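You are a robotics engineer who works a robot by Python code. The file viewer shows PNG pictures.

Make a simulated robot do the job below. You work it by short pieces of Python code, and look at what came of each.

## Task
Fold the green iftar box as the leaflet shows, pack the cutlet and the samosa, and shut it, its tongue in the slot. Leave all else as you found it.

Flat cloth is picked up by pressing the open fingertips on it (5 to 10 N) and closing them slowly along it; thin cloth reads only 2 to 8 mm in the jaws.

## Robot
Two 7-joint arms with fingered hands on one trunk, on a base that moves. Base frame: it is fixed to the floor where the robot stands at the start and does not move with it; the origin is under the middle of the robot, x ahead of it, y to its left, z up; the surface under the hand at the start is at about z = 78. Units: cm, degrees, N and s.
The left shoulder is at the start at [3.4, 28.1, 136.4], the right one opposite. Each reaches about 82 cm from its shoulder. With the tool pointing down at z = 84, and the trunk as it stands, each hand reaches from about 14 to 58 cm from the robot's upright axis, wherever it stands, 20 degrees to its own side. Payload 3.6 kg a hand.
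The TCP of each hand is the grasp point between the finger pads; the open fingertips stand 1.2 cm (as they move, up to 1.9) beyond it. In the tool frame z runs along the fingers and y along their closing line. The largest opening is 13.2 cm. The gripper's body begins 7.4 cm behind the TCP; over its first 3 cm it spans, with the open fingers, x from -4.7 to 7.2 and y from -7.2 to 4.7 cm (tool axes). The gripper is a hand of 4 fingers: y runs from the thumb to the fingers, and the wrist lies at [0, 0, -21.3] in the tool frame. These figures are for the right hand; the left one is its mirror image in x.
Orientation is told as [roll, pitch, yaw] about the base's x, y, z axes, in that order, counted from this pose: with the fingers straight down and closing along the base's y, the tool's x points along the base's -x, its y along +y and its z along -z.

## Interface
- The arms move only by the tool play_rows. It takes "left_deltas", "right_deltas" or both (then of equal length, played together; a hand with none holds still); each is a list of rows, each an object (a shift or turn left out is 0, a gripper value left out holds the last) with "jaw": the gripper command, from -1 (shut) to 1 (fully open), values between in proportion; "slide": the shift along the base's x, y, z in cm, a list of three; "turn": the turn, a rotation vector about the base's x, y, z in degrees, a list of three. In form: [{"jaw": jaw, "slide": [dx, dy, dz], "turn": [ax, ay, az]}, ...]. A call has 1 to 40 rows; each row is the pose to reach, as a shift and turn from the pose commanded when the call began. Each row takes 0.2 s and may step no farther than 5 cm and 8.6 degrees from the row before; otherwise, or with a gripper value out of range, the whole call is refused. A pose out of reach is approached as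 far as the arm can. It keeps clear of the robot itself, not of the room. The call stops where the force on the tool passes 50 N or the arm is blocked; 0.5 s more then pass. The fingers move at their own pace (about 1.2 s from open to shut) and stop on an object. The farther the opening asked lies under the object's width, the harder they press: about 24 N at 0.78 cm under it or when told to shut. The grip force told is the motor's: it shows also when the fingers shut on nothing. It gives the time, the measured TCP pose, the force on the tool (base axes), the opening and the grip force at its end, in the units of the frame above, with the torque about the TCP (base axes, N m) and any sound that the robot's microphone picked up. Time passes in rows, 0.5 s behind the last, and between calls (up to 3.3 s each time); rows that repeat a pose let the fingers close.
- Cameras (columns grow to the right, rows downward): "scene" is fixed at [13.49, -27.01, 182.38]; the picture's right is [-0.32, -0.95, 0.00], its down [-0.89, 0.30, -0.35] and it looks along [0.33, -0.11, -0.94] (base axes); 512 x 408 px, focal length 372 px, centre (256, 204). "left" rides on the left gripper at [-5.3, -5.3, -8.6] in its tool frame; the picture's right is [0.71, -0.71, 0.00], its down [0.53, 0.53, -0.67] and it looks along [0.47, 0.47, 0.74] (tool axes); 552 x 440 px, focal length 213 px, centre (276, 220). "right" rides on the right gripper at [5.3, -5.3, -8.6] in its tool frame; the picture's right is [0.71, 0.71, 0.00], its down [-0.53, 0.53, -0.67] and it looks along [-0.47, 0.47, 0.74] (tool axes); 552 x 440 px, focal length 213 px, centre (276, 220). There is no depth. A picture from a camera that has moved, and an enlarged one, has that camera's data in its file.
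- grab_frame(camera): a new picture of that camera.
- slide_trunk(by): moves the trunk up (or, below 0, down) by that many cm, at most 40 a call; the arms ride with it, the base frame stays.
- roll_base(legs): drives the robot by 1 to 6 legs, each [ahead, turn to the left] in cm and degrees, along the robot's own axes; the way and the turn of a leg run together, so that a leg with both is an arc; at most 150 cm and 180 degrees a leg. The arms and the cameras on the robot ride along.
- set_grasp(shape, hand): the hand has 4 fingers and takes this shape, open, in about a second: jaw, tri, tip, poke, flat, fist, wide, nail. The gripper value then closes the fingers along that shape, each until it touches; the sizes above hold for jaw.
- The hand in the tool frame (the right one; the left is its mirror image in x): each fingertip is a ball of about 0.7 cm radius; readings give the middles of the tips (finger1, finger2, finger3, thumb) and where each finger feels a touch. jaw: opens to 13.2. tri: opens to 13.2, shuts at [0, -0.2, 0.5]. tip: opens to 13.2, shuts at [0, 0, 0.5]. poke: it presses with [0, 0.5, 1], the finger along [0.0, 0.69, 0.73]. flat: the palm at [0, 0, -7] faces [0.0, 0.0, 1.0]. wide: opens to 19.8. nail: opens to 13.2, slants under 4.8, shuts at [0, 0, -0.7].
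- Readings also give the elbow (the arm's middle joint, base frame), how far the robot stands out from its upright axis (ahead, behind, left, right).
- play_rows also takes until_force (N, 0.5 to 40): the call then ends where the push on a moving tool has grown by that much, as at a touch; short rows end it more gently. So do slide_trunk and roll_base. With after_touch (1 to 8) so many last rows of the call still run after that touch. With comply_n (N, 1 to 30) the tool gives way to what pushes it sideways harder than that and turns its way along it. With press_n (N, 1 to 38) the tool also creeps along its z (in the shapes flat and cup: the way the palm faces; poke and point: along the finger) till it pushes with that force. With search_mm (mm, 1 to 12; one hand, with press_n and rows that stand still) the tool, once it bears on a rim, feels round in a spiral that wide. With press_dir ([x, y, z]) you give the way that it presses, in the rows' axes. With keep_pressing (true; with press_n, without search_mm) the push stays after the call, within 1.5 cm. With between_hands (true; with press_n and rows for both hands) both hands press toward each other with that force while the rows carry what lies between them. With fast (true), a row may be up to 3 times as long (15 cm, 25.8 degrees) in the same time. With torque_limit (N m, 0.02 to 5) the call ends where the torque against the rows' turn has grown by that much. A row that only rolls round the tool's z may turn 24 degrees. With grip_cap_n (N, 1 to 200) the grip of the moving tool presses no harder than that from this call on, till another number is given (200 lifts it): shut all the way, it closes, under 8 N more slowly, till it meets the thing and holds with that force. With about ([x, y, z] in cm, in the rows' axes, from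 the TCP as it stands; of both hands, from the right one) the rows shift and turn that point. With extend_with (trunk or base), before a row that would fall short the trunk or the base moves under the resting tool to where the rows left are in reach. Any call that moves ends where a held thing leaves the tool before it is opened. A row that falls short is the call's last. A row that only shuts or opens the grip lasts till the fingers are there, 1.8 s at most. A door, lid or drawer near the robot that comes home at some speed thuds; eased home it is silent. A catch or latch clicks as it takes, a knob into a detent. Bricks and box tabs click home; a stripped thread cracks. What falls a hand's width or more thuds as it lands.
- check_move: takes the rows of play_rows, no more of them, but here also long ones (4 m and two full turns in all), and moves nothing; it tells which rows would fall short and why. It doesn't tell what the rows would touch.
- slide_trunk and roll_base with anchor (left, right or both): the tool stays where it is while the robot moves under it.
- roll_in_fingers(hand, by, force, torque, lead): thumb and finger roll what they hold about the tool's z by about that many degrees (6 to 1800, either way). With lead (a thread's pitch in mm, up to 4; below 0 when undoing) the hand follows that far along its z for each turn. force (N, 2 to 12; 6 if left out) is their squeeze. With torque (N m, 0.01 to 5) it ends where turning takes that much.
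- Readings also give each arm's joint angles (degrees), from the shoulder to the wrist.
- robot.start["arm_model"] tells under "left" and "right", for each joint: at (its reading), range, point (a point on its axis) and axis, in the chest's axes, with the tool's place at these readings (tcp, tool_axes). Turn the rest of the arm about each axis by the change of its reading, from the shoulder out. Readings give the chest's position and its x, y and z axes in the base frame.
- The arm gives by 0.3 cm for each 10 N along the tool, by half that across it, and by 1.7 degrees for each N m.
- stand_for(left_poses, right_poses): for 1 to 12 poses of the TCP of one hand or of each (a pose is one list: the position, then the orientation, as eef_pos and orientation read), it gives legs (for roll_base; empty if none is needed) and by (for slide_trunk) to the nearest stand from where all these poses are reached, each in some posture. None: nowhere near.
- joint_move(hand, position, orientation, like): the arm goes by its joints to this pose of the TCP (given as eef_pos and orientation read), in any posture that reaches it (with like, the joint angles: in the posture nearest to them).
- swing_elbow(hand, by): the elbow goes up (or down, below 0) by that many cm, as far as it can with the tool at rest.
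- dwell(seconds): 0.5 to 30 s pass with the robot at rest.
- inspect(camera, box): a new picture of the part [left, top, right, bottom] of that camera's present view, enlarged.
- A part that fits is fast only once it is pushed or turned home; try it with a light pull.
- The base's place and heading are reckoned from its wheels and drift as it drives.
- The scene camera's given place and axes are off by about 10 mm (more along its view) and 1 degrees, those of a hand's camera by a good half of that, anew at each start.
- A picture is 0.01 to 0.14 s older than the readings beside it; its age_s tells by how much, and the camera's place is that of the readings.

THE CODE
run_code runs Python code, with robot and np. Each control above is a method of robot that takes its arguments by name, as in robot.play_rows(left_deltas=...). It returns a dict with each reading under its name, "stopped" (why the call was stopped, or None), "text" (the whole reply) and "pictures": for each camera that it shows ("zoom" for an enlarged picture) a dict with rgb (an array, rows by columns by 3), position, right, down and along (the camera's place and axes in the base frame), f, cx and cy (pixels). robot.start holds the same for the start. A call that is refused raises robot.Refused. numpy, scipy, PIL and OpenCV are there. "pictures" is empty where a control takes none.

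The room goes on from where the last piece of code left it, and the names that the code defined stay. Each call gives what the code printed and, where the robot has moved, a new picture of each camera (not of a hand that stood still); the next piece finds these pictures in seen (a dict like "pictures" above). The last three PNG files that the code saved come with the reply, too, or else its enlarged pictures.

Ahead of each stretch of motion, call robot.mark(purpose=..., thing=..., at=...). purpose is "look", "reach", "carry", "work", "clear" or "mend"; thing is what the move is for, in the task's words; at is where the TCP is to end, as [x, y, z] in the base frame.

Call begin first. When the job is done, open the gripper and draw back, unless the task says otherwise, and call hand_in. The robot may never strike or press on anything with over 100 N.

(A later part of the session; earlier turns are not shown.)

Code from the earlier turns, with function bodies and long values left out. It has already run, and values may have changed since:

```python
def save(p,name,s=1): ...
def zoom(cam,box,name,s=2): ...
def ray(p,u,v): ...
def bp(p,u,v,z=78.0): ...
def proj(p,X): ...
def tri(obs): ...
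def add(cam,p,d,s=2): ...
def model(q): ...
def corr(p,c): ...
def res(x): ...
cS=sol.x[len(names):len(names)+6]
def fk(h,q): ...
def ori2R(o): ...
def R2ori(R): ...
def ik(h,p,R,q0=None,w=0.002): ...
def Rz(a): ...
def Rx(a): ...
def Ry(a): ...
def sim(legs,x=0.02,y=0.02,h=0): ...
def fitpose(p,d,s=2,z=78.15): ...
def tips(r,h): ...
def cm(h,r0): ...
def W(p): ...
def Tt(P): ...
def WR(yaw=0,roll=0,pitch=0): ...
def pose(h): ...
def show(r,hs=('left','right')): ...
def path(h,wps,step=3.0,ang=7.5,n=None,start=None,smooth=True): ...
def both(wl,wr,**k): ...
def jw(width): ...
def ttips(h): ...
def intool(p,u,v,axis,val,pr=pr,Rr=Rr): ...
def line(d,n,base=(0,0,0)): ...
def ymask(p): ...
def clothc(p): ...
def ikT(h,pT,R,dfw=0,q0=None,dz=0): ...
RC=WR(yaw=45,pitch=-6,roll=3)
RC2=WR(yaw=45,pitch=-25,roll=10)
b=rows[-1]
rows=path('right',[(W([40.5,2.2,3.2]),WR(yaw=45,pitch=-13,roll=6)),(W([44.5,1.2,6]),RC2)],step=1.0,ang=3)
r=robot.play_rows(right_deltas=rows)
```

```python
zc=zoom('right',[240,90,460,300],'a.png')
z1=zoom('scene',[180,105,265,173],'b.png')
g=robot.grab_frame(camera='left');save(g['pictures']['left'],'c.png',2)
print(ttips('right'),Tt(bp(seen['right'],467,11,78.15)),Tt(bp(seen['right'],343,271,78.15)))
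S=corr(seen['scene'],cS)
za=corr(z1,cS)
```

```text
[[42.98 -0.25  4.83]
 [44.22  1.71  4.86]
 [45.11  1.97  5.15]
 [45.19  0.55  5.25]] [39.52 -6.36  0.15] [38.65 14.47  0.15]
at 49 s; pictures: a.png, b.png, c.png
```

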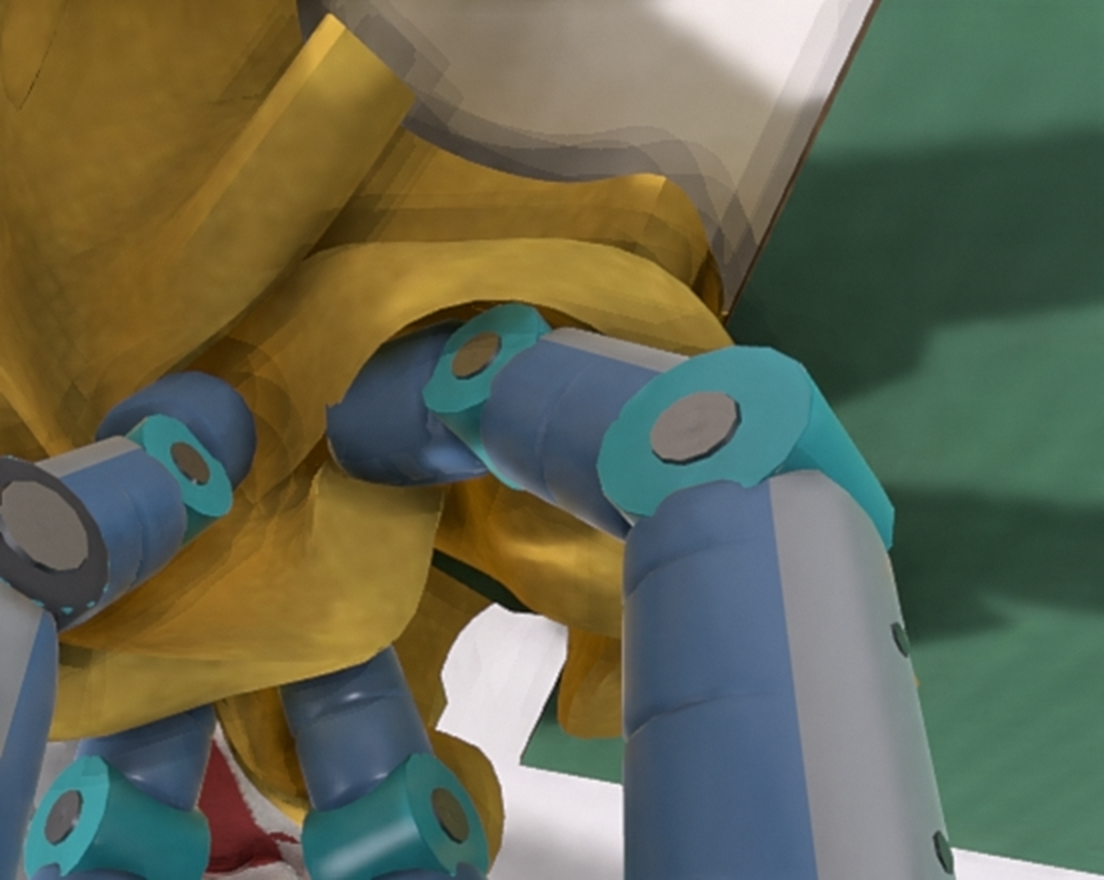

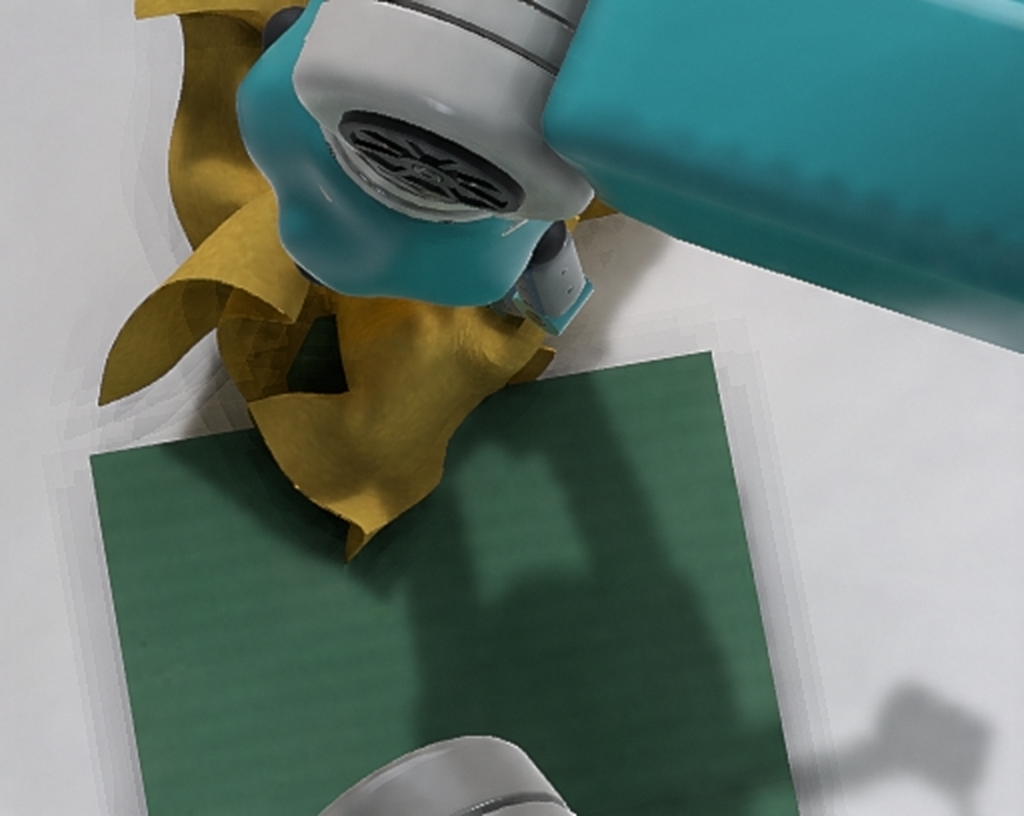

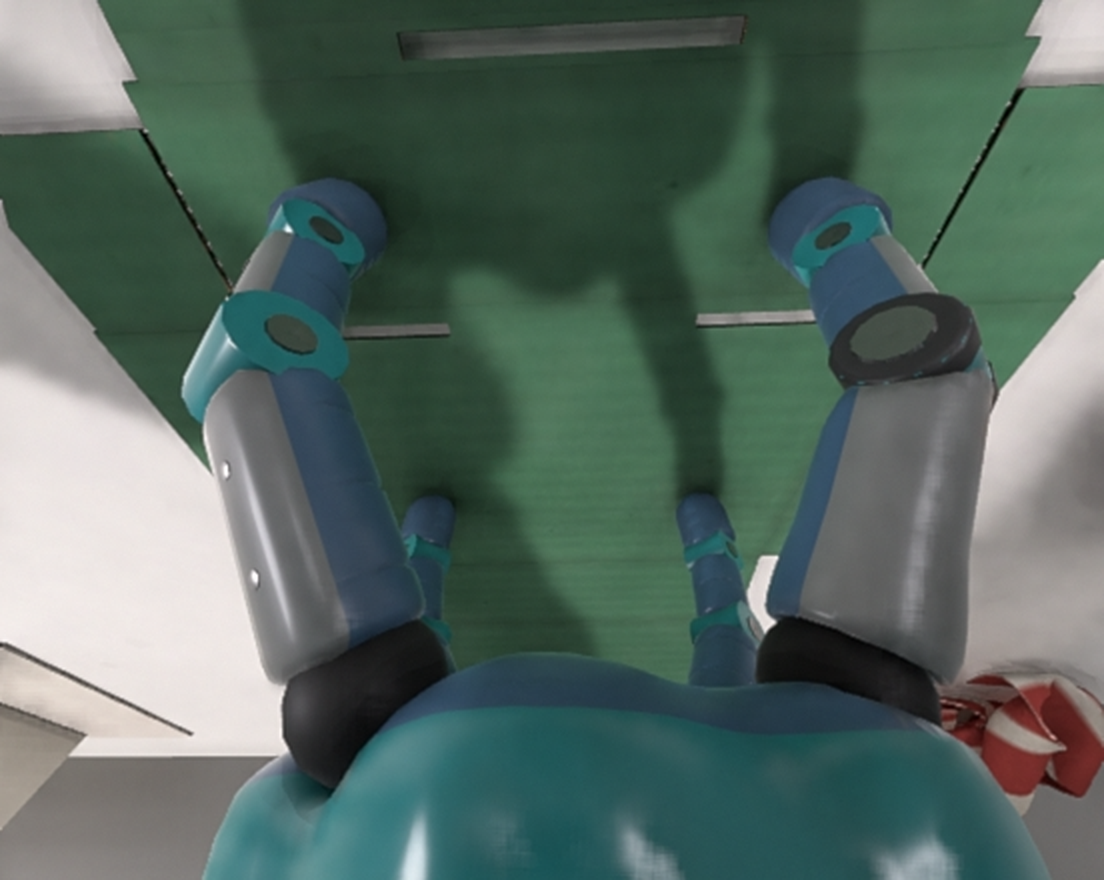

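```python
robot.mark(purpose="mend",thing="yellow cloth on the lid",at=W([48.5,1,6]).round(1).tolist())
r=robot.play_rows(left_deltas=[{'slide':[0,0,0]}]*4,press_n=18,press_dir=[0,0,-1],keep_pressing=True);show(r)
RC3=WR(yaw=45,pitch=-38,roll=14)
rows=path('right',[(W([48.5,1.0,6.0]),RC3)],step=0.45,ang=3)
c=robot.check_move(right_deltas=rows);print(c['text'].split('\n')[0])
if 'every row' in c['text']:
    r=robot.play_rows(right_deltas=rows,until_force=9);show(r)
z1=zoom('scene',[165,95,275,183],'a.png')
```

```text
t 49.5 stopped: None
  left T [14.87  0.08  1.33] ori [0.4, -0.2, -145.1] F [ 0.73  2.67 18.7 ] w 11.92 g 0.1 q [  41.   -5.  -57.   79.   32. -100.   16.]
  right T [44.28  1.24  5.94] ori [-11.6, -24.2, 39.4] F [-0.94  1.25  0.  ] w 0.0 g 11.7 q [ 60.  20. -59.  60.  44. -62. -76.]
  > left_mean force: [-0.04, 2.35, 15.15]
  > left_touch: [[-7.12, -0.12, 1.07], -, [7.23, -0.13, 1.09], [0.13, -7.08, 1.05]]
  > right_mean force: [-0.78, 0.17, -0.37]
  > left joints allow a turn about the tool's z of: [210.0, -10.0]
every row is in reach
t 51.3 stopped: stopped in row 6 (right hand): the force on the tool changed by as much as was asked; the commanded pose now lies on the row's line, as far along as the tool got
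  left T [15.06  0.14  1.17] ori [0.0, -0.2, -145.2] F [ 3.16 -1.15 17.8 ] w 12.02 g 0.1 q [  42.   -5.  -57.   79.   32. -100.   16.]
  right T [45.29  1.22  5.49] ori [-14.5, -27.9, 41.7] F [-2.65  0.02 -0.2 ] w 0.0 g 12.7 q [ 59.  21. -60.  60.  40. -58. -74.]
  > left_touch: [[-7.08, 0.02, 1.05], [0.09, 7.11, 1.08], [7.26, -0.05, 1.08], [0.14, -7.15, 1.06]]
  > right joints allow a turn about the tool's z of: [240.0, -110.0]
  > stopped in row 6 (right hand): the force on the tool changed by as much as was asked; the commanded pose now lies on the row's line, as far along as the tool got
at 52 s; pictures: scene, right, a.png
```

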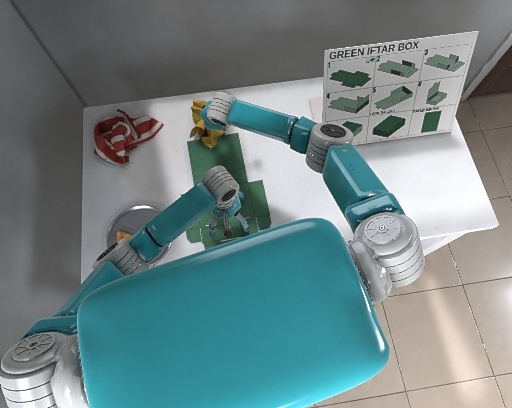

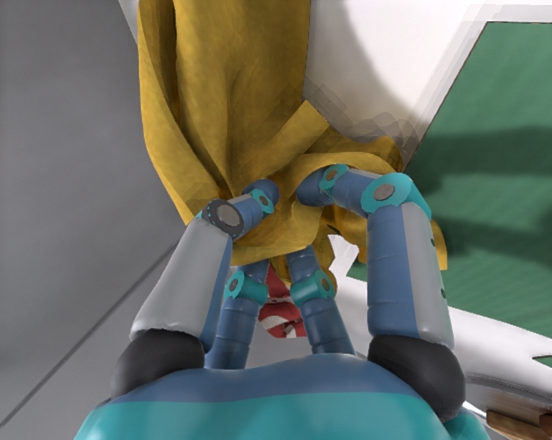

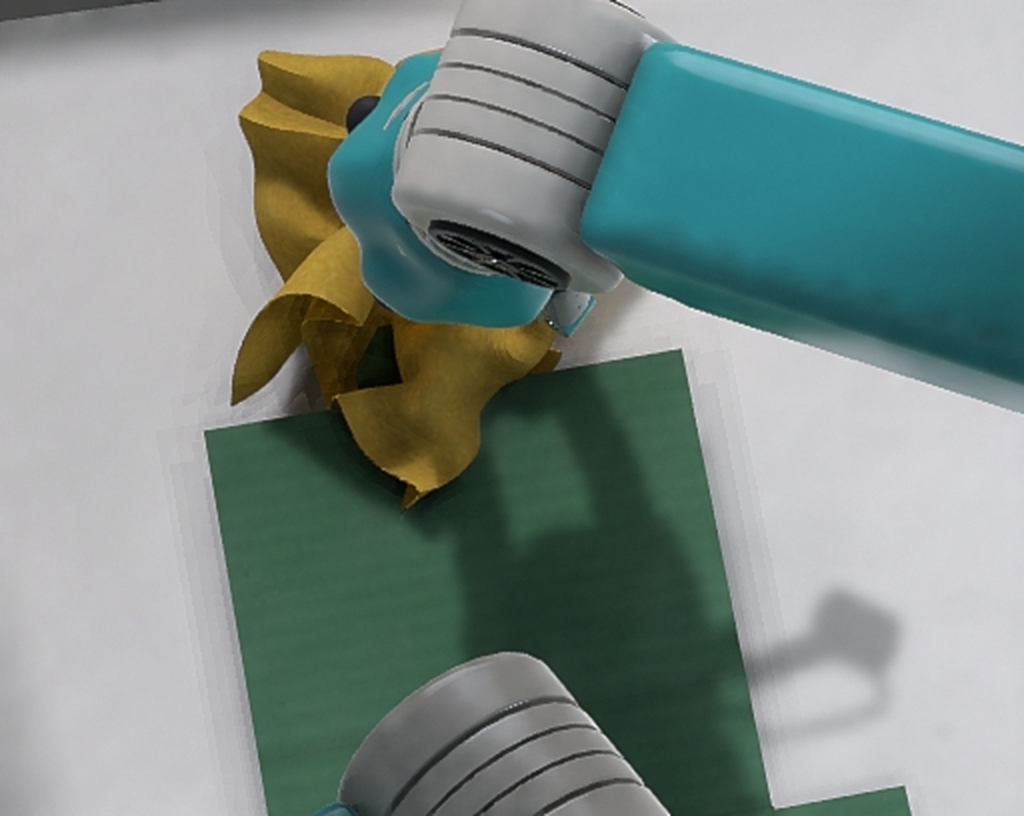

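```python
Rp=seen['right'];zs=corr(z1,cS)
zc=zoom('right',[280,170,400,290],'a.png')
for k,(a,b) in {'lidR':((487,21),(682,350)),'lidL':((347,274),(205,430))}.items():
    X,e=tri([(Rp,*a),(zs,b[0]/2,b[1]/2)]);print(k,Tt(X),e)
print(ttips('right'))
z1b=zoom('scene',[185,100,270,168],'b.png')
g=robot.grab_frame(camera='left');save(g['pictures']['left'],'c.png',2)
```

```text
lidR [40.9  -6.49  3.22] [np.float64(0.04070566865250497), np.float64(0.04070566865251606)]
lidL [40.28  9.74  2.69] [np.float64(0.32989564769028956), np.float64(0.3298956476902887)]
[[44.19 -0.18  4.4 ]
 [45.39  1.79  4.57]
 [46.25  2.06  4.93]
 [46.34  0.64  5.01]]
at 58 s; pictures: a.png, b.png, c.png
```

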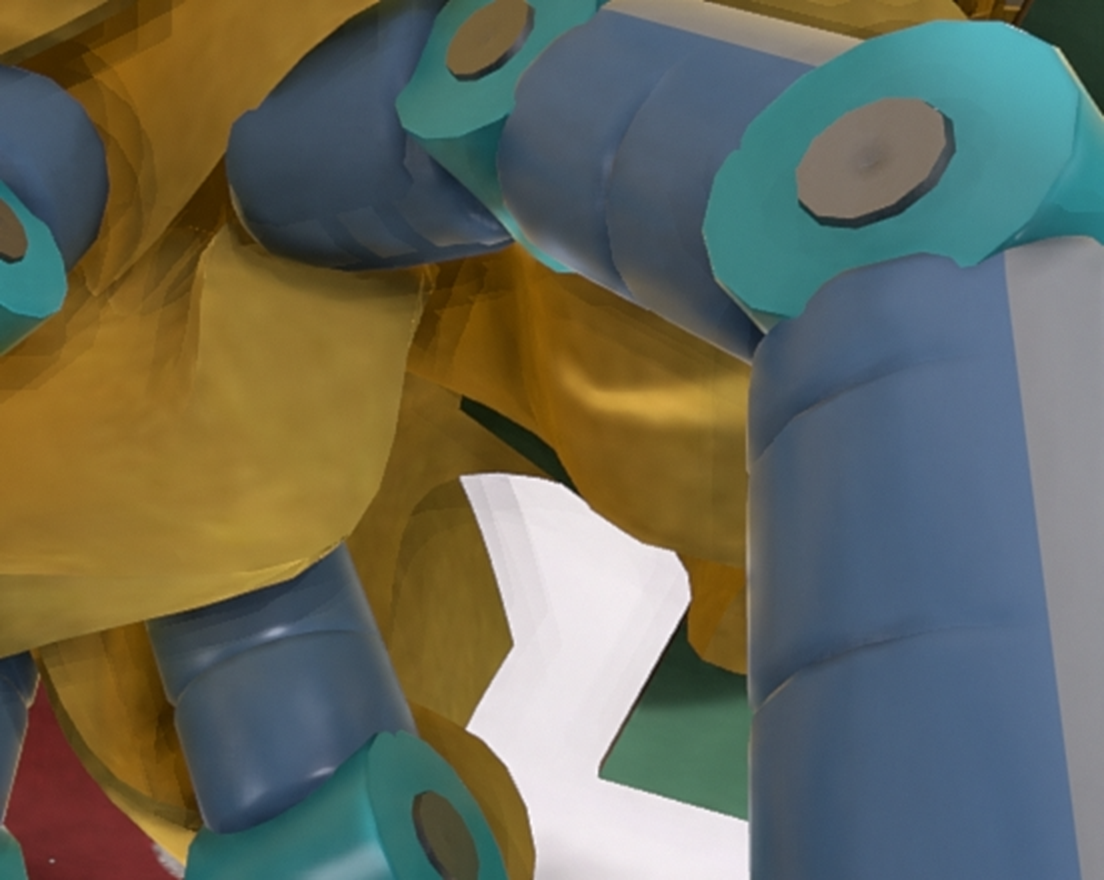

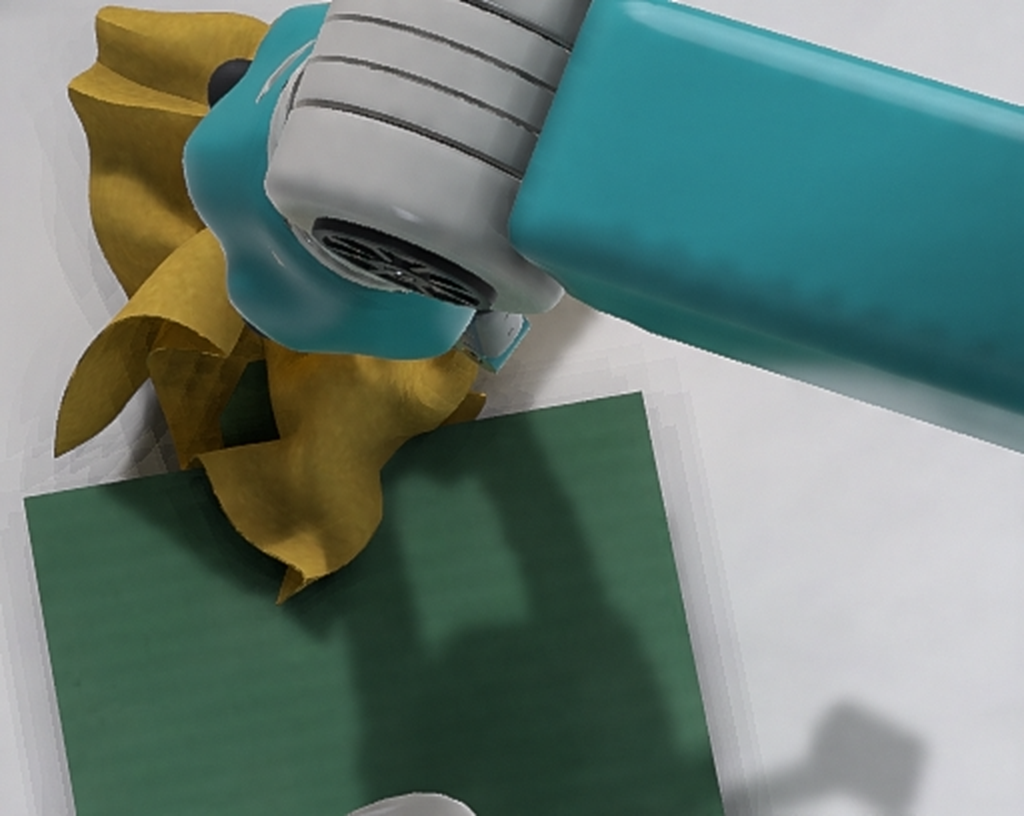

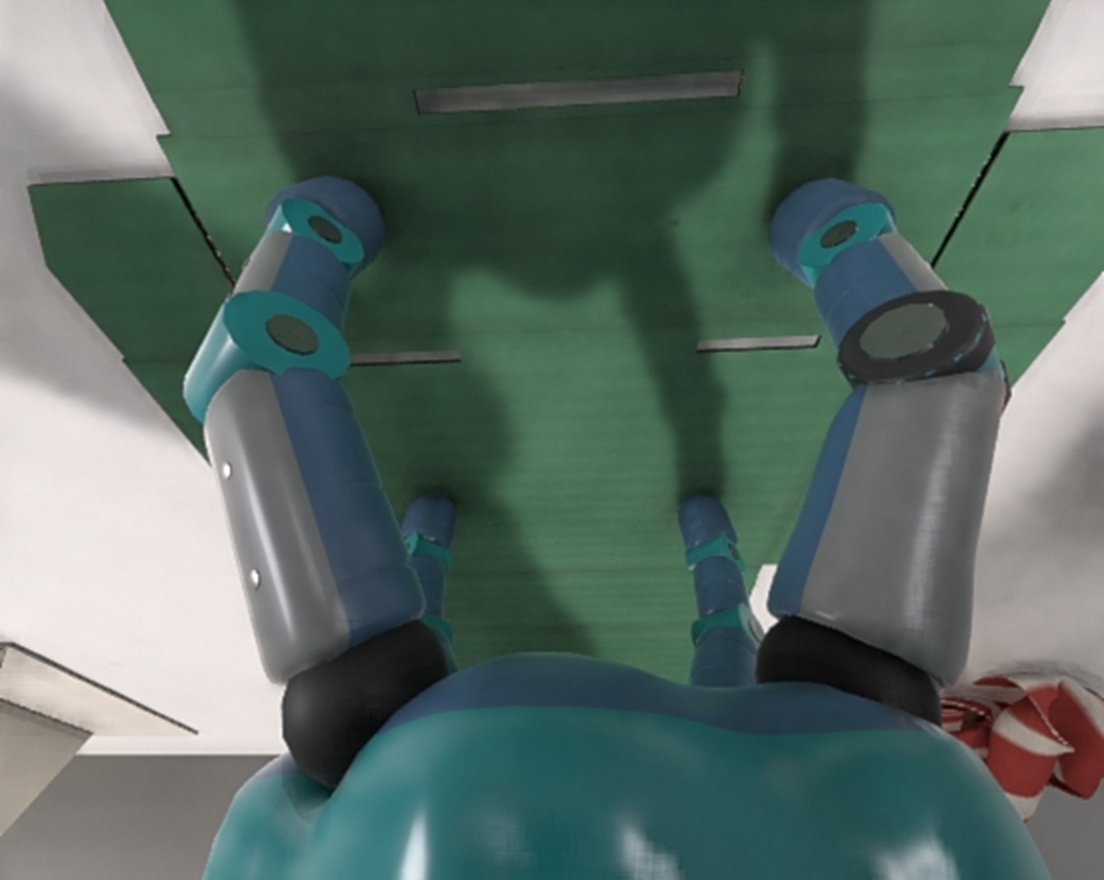

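```python
r=robot.play_rows(right_deltas=[{'jaw':-1,'slide':[0,0,0]}]*2,grip_cap_n=2.5);show(r);print(ttips('right'))
rows=path('right',[(W([48.3,1.2,5.5]),RC3)],step=0.4,ang=3)
r=robot.play_rows(right_deltas=rows,until_force=7);show(r);print(ttips('right'))
z1=zoom('scene',[165,95,275,183],'a.png')
```

```text
t 62.9 stopped: None
  left T [14.97  0.02  1.3 ] ori [0.4, 0.0, -145.3] F [-0.92 -1.08 17.8 ] w 11.89 g 0.1 q [  41.   -5.  -58.   79.   32. -100.   16.]
  right T [45.26  1.24  5.63] ori [-14.5, -27.9, 41.7] F [-1.66  0.71 -1.1 ] w 0.0 g 3.3 q [ 59.  20. -59.  60.  41. -58. -75.]
  > left_mean force: [-0.03, -0.89, 18.65]
  > left_touch: [[-7.18, -0.12, 1.12], [-0.02, 6.93, 1.11], [7.12, -0.17, 1.12], [-0.04, -7.1, 1.13]]
  > right_mean force: [-2.32, 0.93, -0.71]
  > right joints allow a turn about the tool's z of: [240.0, -110.0]
[[44.05 -0.48  4.09]
 [45.35  1.8   4.54]
 [46.27  2.05  5.15]
 [46.36  0.73  5.07]]
t 64.5 stopped: stopped in row 4 (right hand): the force on the tool changed by as much as was asked; the commanded pose now lies on the row's line, as far along as the tool got
  left T [15.04  0.05  1.37] ori [0.2, -0.1, -145.4] F [ 5.34  0.26 18.7 ] w 12.14 g 0.1 q [  42.   -5.  -57.   79.   32. -100.   16.]
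  right T [45.66  1.17  5.49] ori [-16.2, -29.3, 42.5] F [-3.93 -0.21 -0.7 ] w 0.0 g 2.4 q [ 58.  21. -60.  60.  38. -56. -73.]
  > left_touch: [[-7.12, -0.01, 1.18], -, [7.13, -0.09, 1.06], [-0.04, -7.12, 1.15]]
  > right joints allow a turn about the tool's z of: [220.0, -140.0]
  > stopped in row 4 (right hand): the force on the tool changed by as much as was asked; the commanded pose now lies on the row's line, as far along as the tool got
[[44.32 -0.73  3.82]
 [45.79  1.74  4.4 ]
 [46.68  1.98  5.05]
 [46.77  0.66  4.96]]
at 65 s; pictures: scene, right, a.png
```

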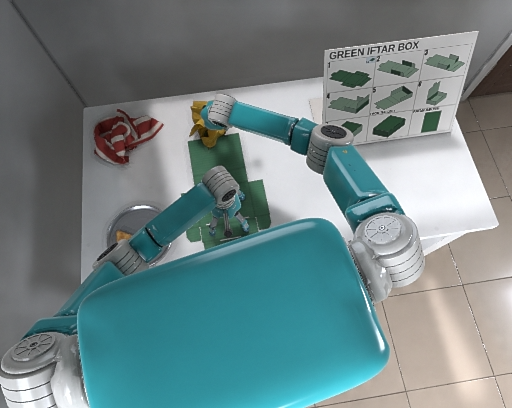

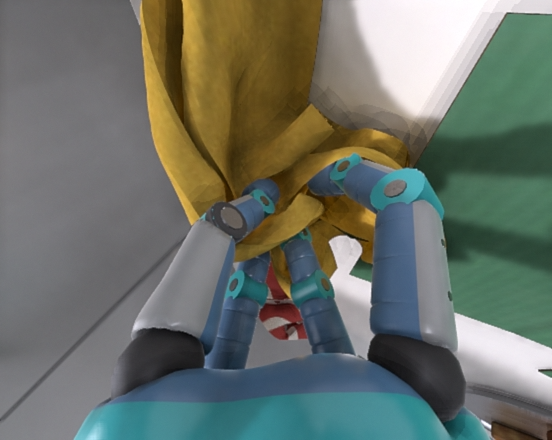

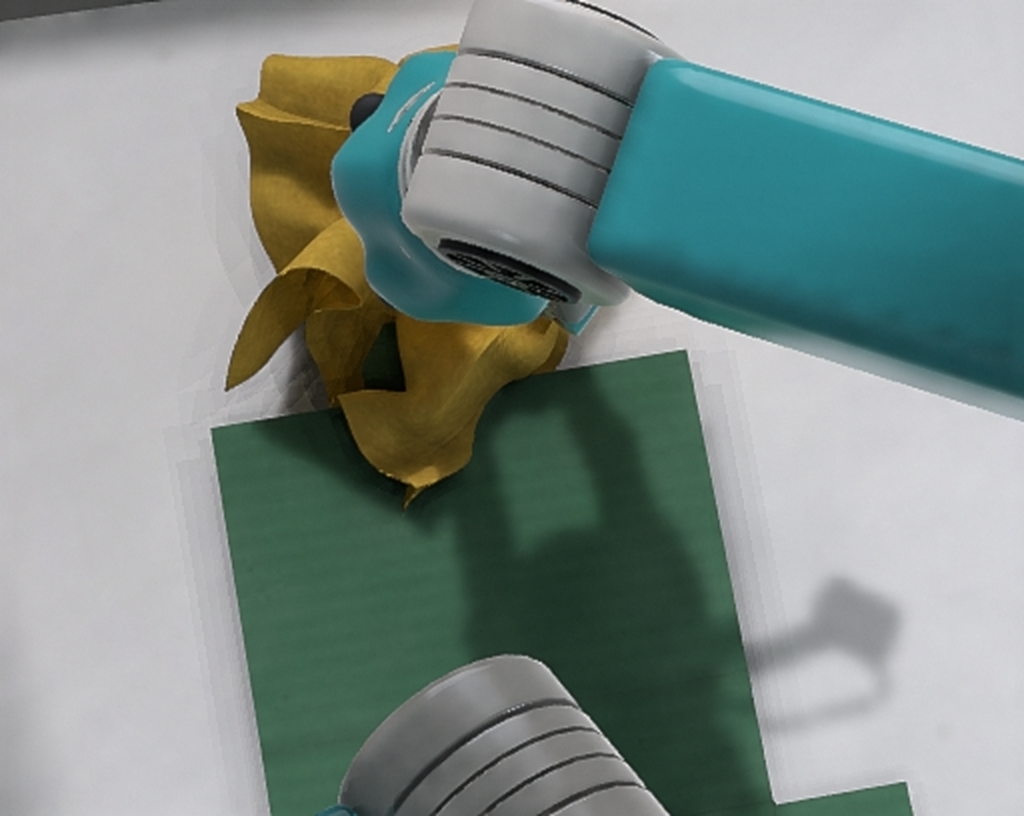

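```python
robot.mark(purpose="mend",thing="yellow cloth caught on the tongue",at=W([47.5,-1.5,5]).round(1).tolist())
r=robot.play_rows(left_deltas=[{'slide':[0,0,0]}]*4,press_n=35,press_dir=[0,0,-1],keep_pressing=True);show(r,['left'])
r=robot.play_rows(right_deltas=[{'jaw':-1}],grip_cap_n=200);show(r);print(ttips('right'))
rows=path('right',[(W([47.5,-1.5,5.0]),RC3)],step=0.3,ang=3)
r=robot.play_rows(right_deltas=rows,until_force=12);show(r);print(ttips('right'))
z1=zoom('scene',[165,95,275,183],'a.png')
```

```text
t 66.3 stopped: None
  left T [15.13  0.1   1.34] ori [0.1, -0.1, -145.5] F [ 3.49  3.18 35.9 ] w 11.9 g 0.0 q [  42.   -5.  -57.   78.   32. -100.   16.]
  > left_mean force: [4.38, 1.59, 32.93]
  > left_touch: [[-7.11, -0.01, 1.11], [-0.1, 7.09, 1.05], [7.12, -0.14, 1.07], [-0.02, -7.22, 1.07]]
  > right_mean force: [-4.04, 0.84, -0.65]
  > left joints allow a turn about the tool's z of: [210.0, -10.0]
t 67.0 stopped: None
  left T [15.14  0.11  1.36] ori [0.2, -0.2, -145.5] F [ 3.06  4.42 35.9 ] w 12.03 g 0.0 q [  42.   -5.  -57.   78.   32. -100.   15.]
  right T [45.81  1.17  5.53] ori [-17.0, -30.3, 43.0] F [-2.73 -0.09 -1.  ] w 0.0 g 23.9 q [ 58.  21. -60.  61.  37. -55. -72.]
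  > left_mean force: [3.79, 3.32, 35.36]
  > left_touch: [[-7.17, -0.14, 1.12], [0.16, 7.08, 1.08], [7.18, -0.12, 1.13], [0.03, -7.13, 1.1]]
  > right_mean force: [-3.32, 0.66, -0.66]
  > right joints allow a turn about the tool's z of: [220.0, -140.0]
[[45.03  0.03  4.81]
 [45.98  1.6   4.66]
 [46.78  1.97  5.03]
 [46.94  0.68  5.02]]
t 69.5 stopped: stopped in row 10 (right hand): the force on the tool changed by as much as was asked; the commanded pose now lies on the row's line, as far along as the tool got
  left T [15.1  -0.    1.35] ori [0.1, 0.0, -146.0] F [ 6.6  0.6 33.8] w 12.02 g 0.0 q [  42.   -5.  -57.   78.   33. -100.   15.]
  right T [46.07 -0.25  5.11] ori [-18.8, -33.1, 44.9] F [-6.06  0.93 -0.5 ] w 0.0 g 23.7 q [ 55.  24. -60.  64.  34. -51. -72.]
  > left_touch: [[-7.13, 0.01, 1.14], [0.12, 6.85, 1.09], [7.13, 0.02, 1.13], [0.15, -7.1, 1.09]]
  > right joints allow a turn about the tool's z of: [210.0, -170.0]
  > stopped in row 10 (right hand): the force on the tool changed by as much as was asked; the commanded pose now lies on the row's line, as far along as the tool got
[[45.35 -1.4   4.33]
 [46.28  0.2   4.26]
 [47.05  0.57  4.68]
 [47.23 -0.72  4.65]]
at 70 s; pictures: scene, right, a.png
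```

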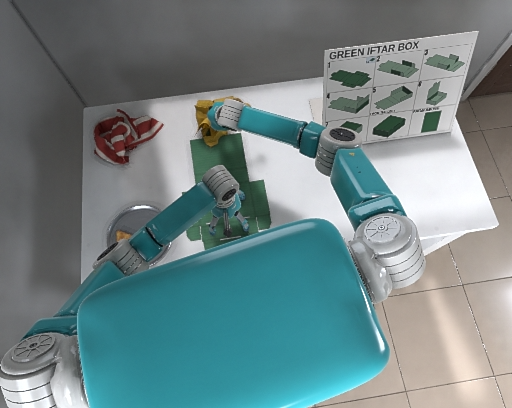

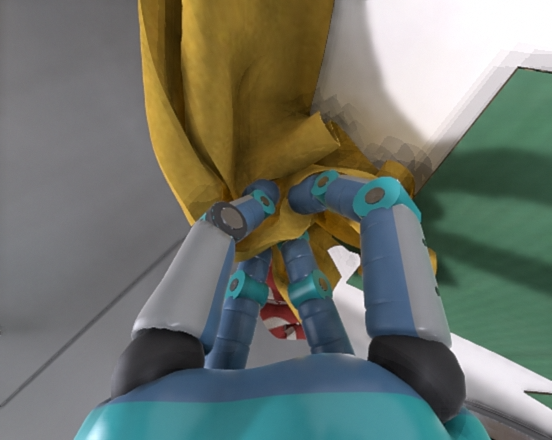

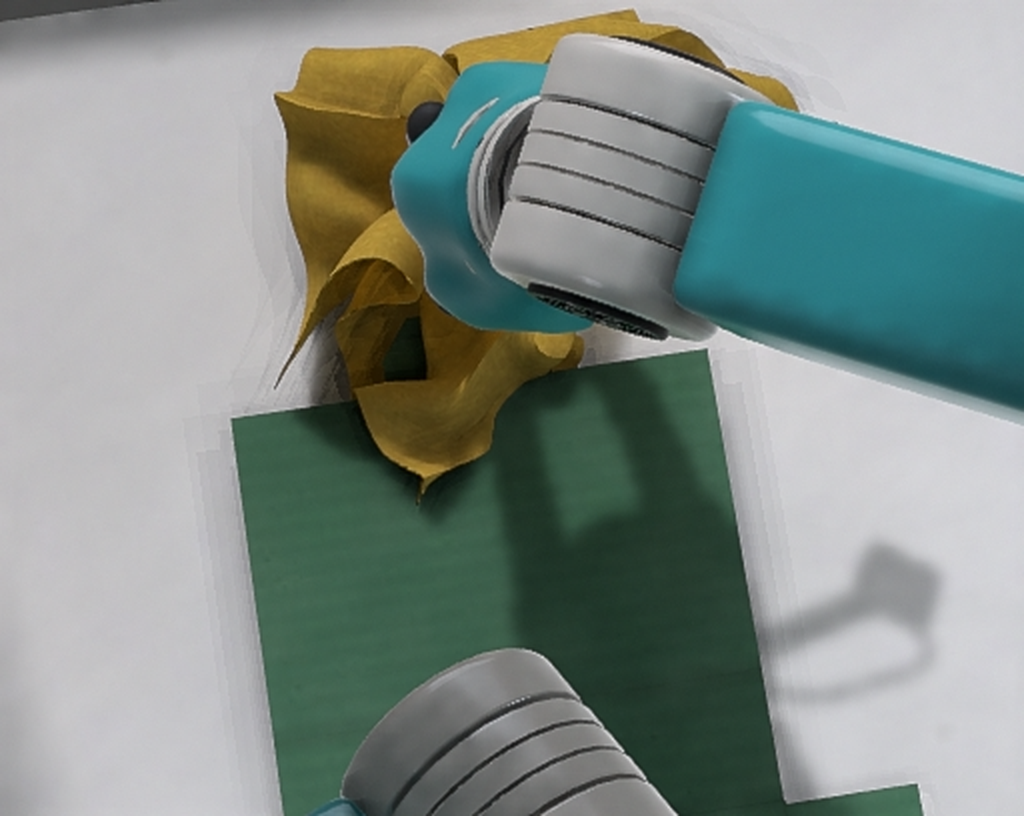

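```python
robot.mark(purpose="mend",thing="yellow cloth caught on the tongue",at=W([39.5,-6,5]).round(1).tolist())
RC4=WR(yaw=45,pitch=-22,roll=12)
rows=path('right',[(W([43.0,-0.6,5.3]),None)],step=1.0)
r=robot.play_rows(right_deltas=rows);show(r,['right'])
rows=path('right',[(W([40.5,-2.5,5.3]),WR(yaw=45,pitch=-27,roll=12)),(W([39.5,-6.5,5.0]),RC4)],step=0.5,ang=3)
r=robot.play_rows(right_deltas=rows,until_force=4);show(r)
z1=zoom('scene',[165,95,275,183],'a.png')
```

```text
t 71.2 stopped: None
  right T [43.29 -0.85  5.23] ori [-19.2, -33.2, 45.2] F [ 1.01 -0.53 -0.3 ] w 0.0 g 23.8 q [ 52.  27. -60.  75.  30. -56. -67.]
  > left_touch: [[-7.1, -0.02, 1.1], [0.05, 6.81, 1.23], [7.16, -0.09, 1.09], [0.1, -7.11, 1.13]]
  > right joints allow a turn about the tool's z of: [180.0, -190.0]
t 72.7 stopped: stopped in row 3 (right hand): the force on the tool changed by as much as was asked; the commanded pose now lies on the row's line, as far along as the tool got
  left T [15.12 -0.07  1.31] ori [0.1, -0.1, -145.8] F [ 4.29  0.99 34.5 ] w 12.02 g 0.1 q [  42.   -5.  -57.   78.   32. -100.   15.]
  right T [42.85 -0.87  5.43] ori [-17.6, -31.7, 43.9] F [2.71 0.19 0.8 ] w 0.0 g 23.7 q [ 52.  27. -60.  75.  32. -58. -67.]
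  > left_touch: [[-7.16, -0.05, 1.03], [-0.11, 6.95, 1.07], [7.19, 0.07, 1.14], [-0.03, -7.1, 1.12]]
  > right joints allow a turn about the tool's z of: [190.0, -180.0]
  > stopped in row 3 (right hand): the force on the tool changed by as much as was asked; the commanded pose now lies on the row's line, as far along as the tool got
at 73 s; pictures: scene, right, a.png
```

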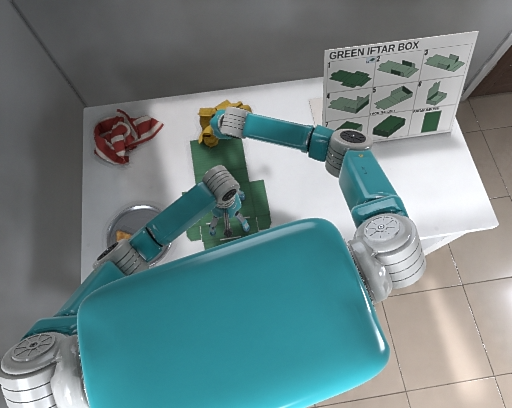

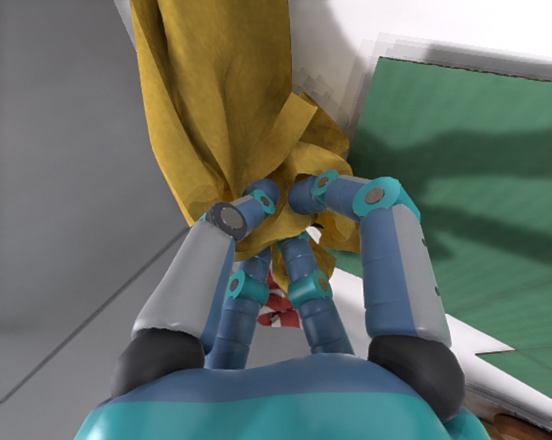

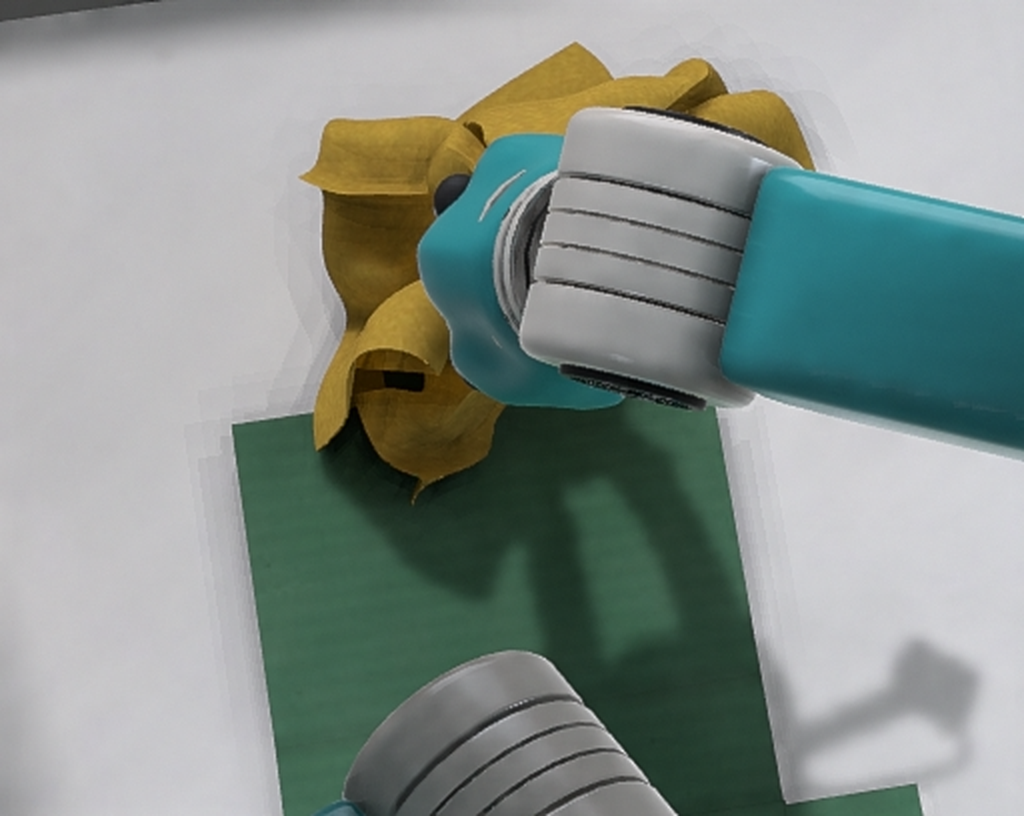

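```python
robot.mark(purpose="mend",thing="yellow cloth caught on the tongue",at=W([39,-9,13]).round(1).tolist())
r=robot.play_rows(left_deltas=[{'slide':[0,0,0]}]*4,press_n=8,press_dir=[0,0,-1],keep_pressing=True);show(r,['left'])
rows=path('right',[(W([43.8,-0.3,5.3]),None,jw(7))],n=4)
st=pose('right')
rows+= [dict(x,jaw=jw(7)) for x in path('right',[(W([43.8,-0.3,5.3]),None),(W([42.5,-1.5,10]),WR(yaw=45,pitch=-22,roll=12)),(W([39,-9,13]),WR(yaw=45,pitch=-12,roll=12))],step=1.5,ang=4)[1:]]
r=robot.play_rows(right_deltas=rows);show(r)
z1=zoom('scene',[170,90,270,170],'a.png')
```

```text
t 74.1 stopped: None
  left T [14.84  0.12  1.3 ] ori [0.3, 0.1, -145.3] F [ 0.93 -0.64  9.  ] w 11.87 g 0.1 q [  41.   -5.  -58.   79.   32. -100.   16.]
  > left_mean force: [1.8, -1.65, 12.32]
  > left_touch: [[-7.0, -0.11, 1.19], -, [6.97, -0.13, 1.19], -]
  > right_mean force: [1.81, -0.09, 0.03]
  > left joints allow a turn about the tool's z of: [210.0, -10.0]
t 77.4 stopped: None
  left T [14.74  0.08  1.24] ori [0.1, -0.2, -145.2] F [-0.01 -1.63  9.8 ] w 12.01 g 0.1 q [  41.   -5.  -57.   79.   32. -100.   16.]
  right T [39.11 -9.08 12.7 ] ori [0.4, -17.1, 35.9] F [-0.53  0.11 -0.1 ] w 6.93 g 0.1 q [ 55.  41. -50.  86.  63. -78. -78.]
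  > left_touch: [-, [0.1, 6.94, 1.1], -, [0.1, -7.22, 1.12]]
  > right joints allow a turn about the tool's z of: [300.0, -100.0]
at 77 s; pictures: scene, right, a.png
```

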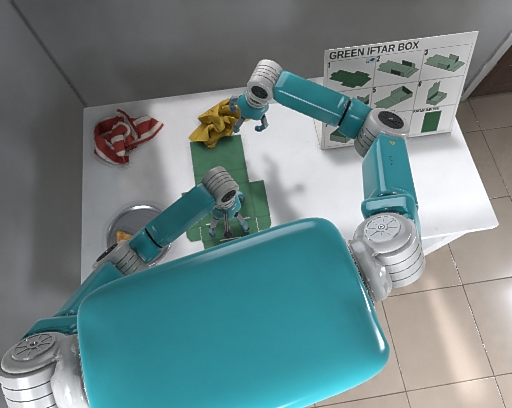

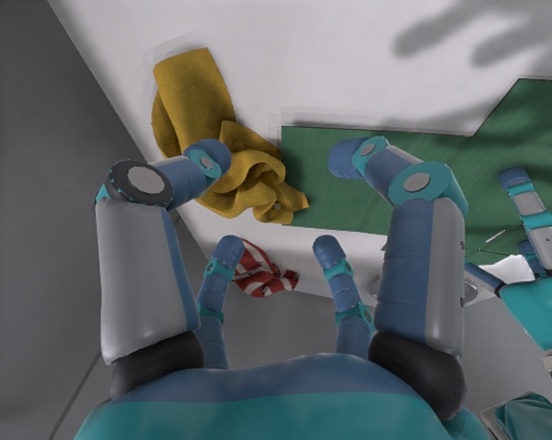

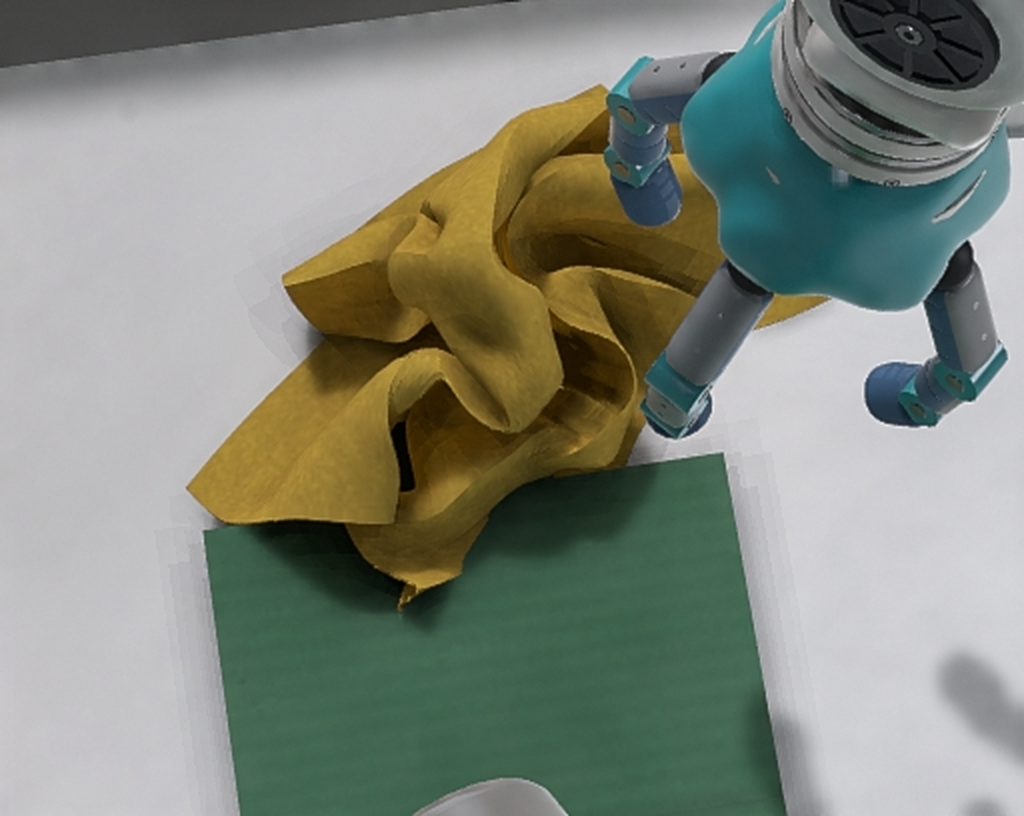

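```python
Rp=seen['right']
zc=zoom('right',[235,150,327,235],'a.png')
z1=zoom('scene',[175,100,260,168],'b.png')
zs=corr(z1,cS)
im=z1['rgb'].astype(float);im=np.clip((im/255)**0.55*255,0,255).astype(np.uint8)
save(im[130:330,110:360],'c.png',4)
```

```text
at 77 s; pictures: a.png, b.png, c.png
```

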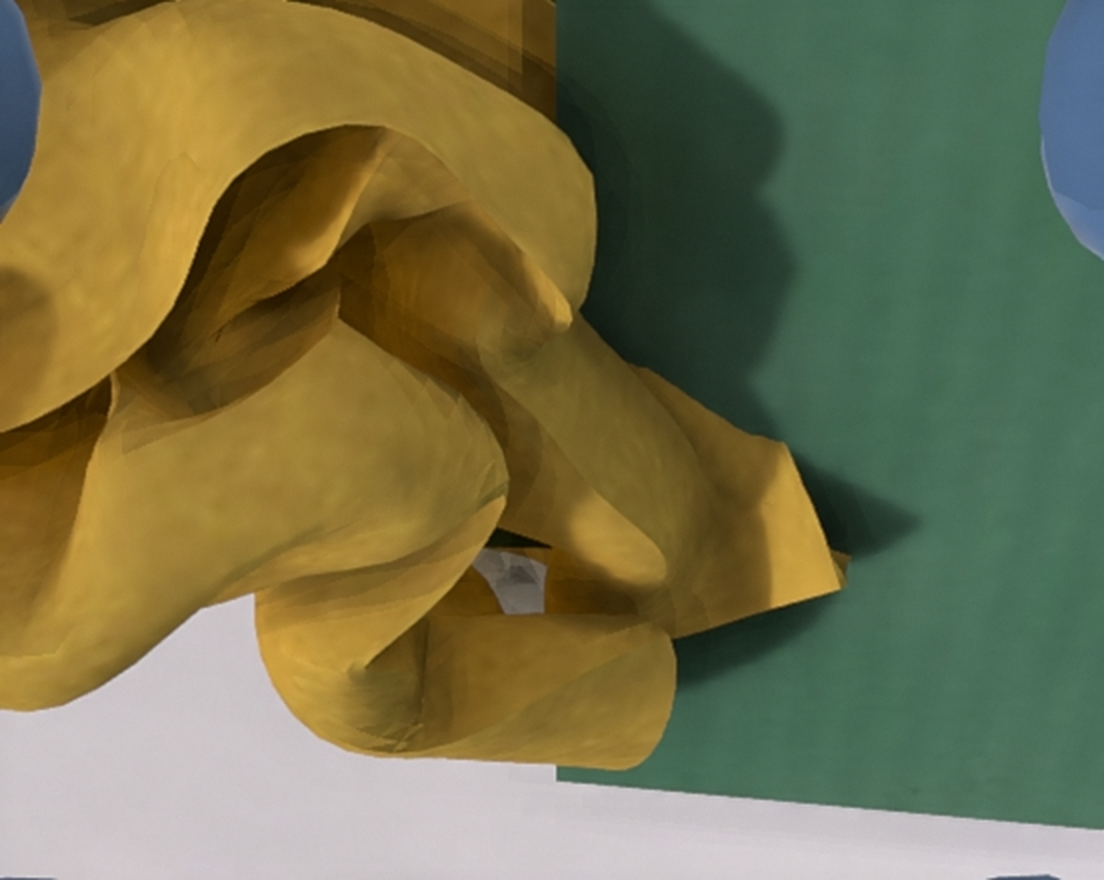

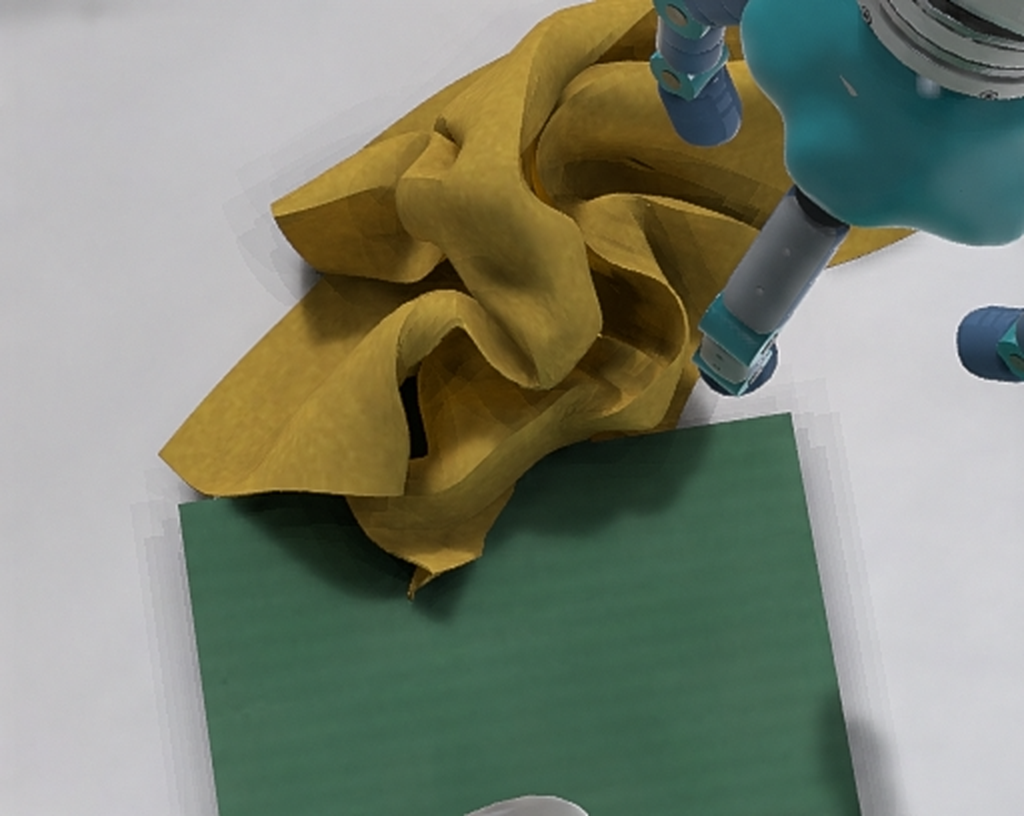

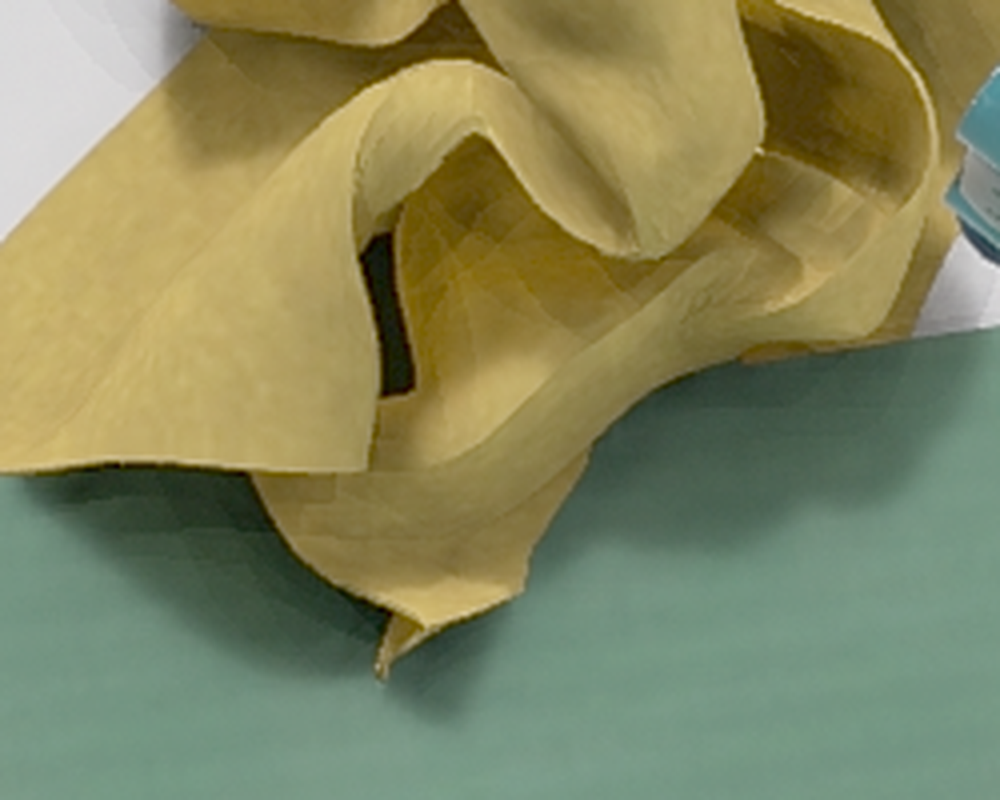

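```python
for k,(a,b) in {'tip':((848,562),(411,597)),'tailR':((783,445),(483,552)),'tailR2':((640,367),(512,492)),'lobe':((665,625),(405,494))}.items():
    X,e=tri([(zc,a[0]/2,a[1]/2),(zs,b[0]/2,b[1]/2)]);print(k,Tt(X),np.array(e))
X,e=tri([(zc,556/2,781/2),(zs,179/2,505/2)]);print('lidL',Tt(X),e)
X,e=tri([(Rp,282,125),(zs,791/2,413/2)]);print('lidR',Tt(X),e)
print('tail left',Tt(bp(zs,350/2,500/2,79.5)))
print(clothc(z1))
```

```text
tip [37.2   3.31  1.2 ] [0.24 0.24]
tailR [38.22  1.29  1.27] [0.23 0.23]
tailR2 [39.98  0.35  1.23] [0.18 0.18]
lobe [39.29  3.06  2.86] [0.24 0.24]
lidL [40.8   9.09  1.36] [np.float64(0.23247390082915242), np.float64(0.23247390082917488)]
lidR [41.08 -7.31  1.41] [np.float64(0.22575787831500876), np.float64(0.22575787831500868)]
tail left [40.43  4.68  1.5 ]
(array([46.06,  0.22,  2.  ]), array([ 37.02, -11.07,   2.  ]), array([54.83,  9.45,  2.  ]))
at 77 s; pictures: none, as the robot has not moved
```

```python
robot.mark(purpose="mend",thing="yellow cloth caught on the tongue",at=W([38.6,2.6,1.9]).round(1).tolist())
RC5=WR(yaw=45,pitch=-7,roll=3)
rows=path('right',[(W([38.0,-1,8.5]),RC5,jw(5.2)),(W([37.9,2.6,5.5]),RC5,jw(5.2)),(W([38.4,2.7,3.2]),RC5,jw(5.2))],step=2)
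print(robot.check_move(right_deltas=rows)['text'].split('\n')[0])
r=robot.play_rows(right_deltas=rows);show(r,['right'])
r=robot.play_rows(right_deltas=line([0,0,-1.8],6),until_force=3);show(r,['right']);print(ttips('right'))
```

```text
every row is in reach
t 79.7 stopped: None
  right T [38.32  2.8   3.19] ori [-3.1, -6.9, 35.0] F [-0.45  0.22  0.7 ] w 5.25 g 0.0 q [ 64.  12. -60.  48.  57. -75. -79.]
  > left_touch: [[-7.11, -0.05, 1.22], -, [7.08, -0.04, 1.09], [0.04, -6.89, 1.07]]
  > right joints allow a turn about the tool's z of: [270.0, -90.0]
t 81.1 stopped: stopped in row 4 (right hand): the force on the tool changed by as much as was asked; the commanded pose now lies on the row's line, as far along as the tool got
  right T [38.31  2.63  2.63] ori [-3.3, -7.0, 35.0] F [0.12 0.43 1.9 ] w 5.07 g 0.1 q [ 64.  11. -60.  46.  56. -74. -80.]
  > left_touch: [-, [-0.09, 7.0, 1.02], [7.12, -0.04, 1.11], [-0.03, -7.02, 1.12]]
  > right joints allow a turn about the tool's z of: [270.0, -90.0]
  > stopped in row 4 (right hand): the force on the tool changed by as much as was asked; the commanded pose now lies on the row's line, as far along as the tool got
[[36.07  0.3   1.77]
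 [36.09  4.94  1.99]
 [40.6   4.94  2.47]
 [40.69  0.43  2.16]]
at 81 s; pictures: scene, right
```

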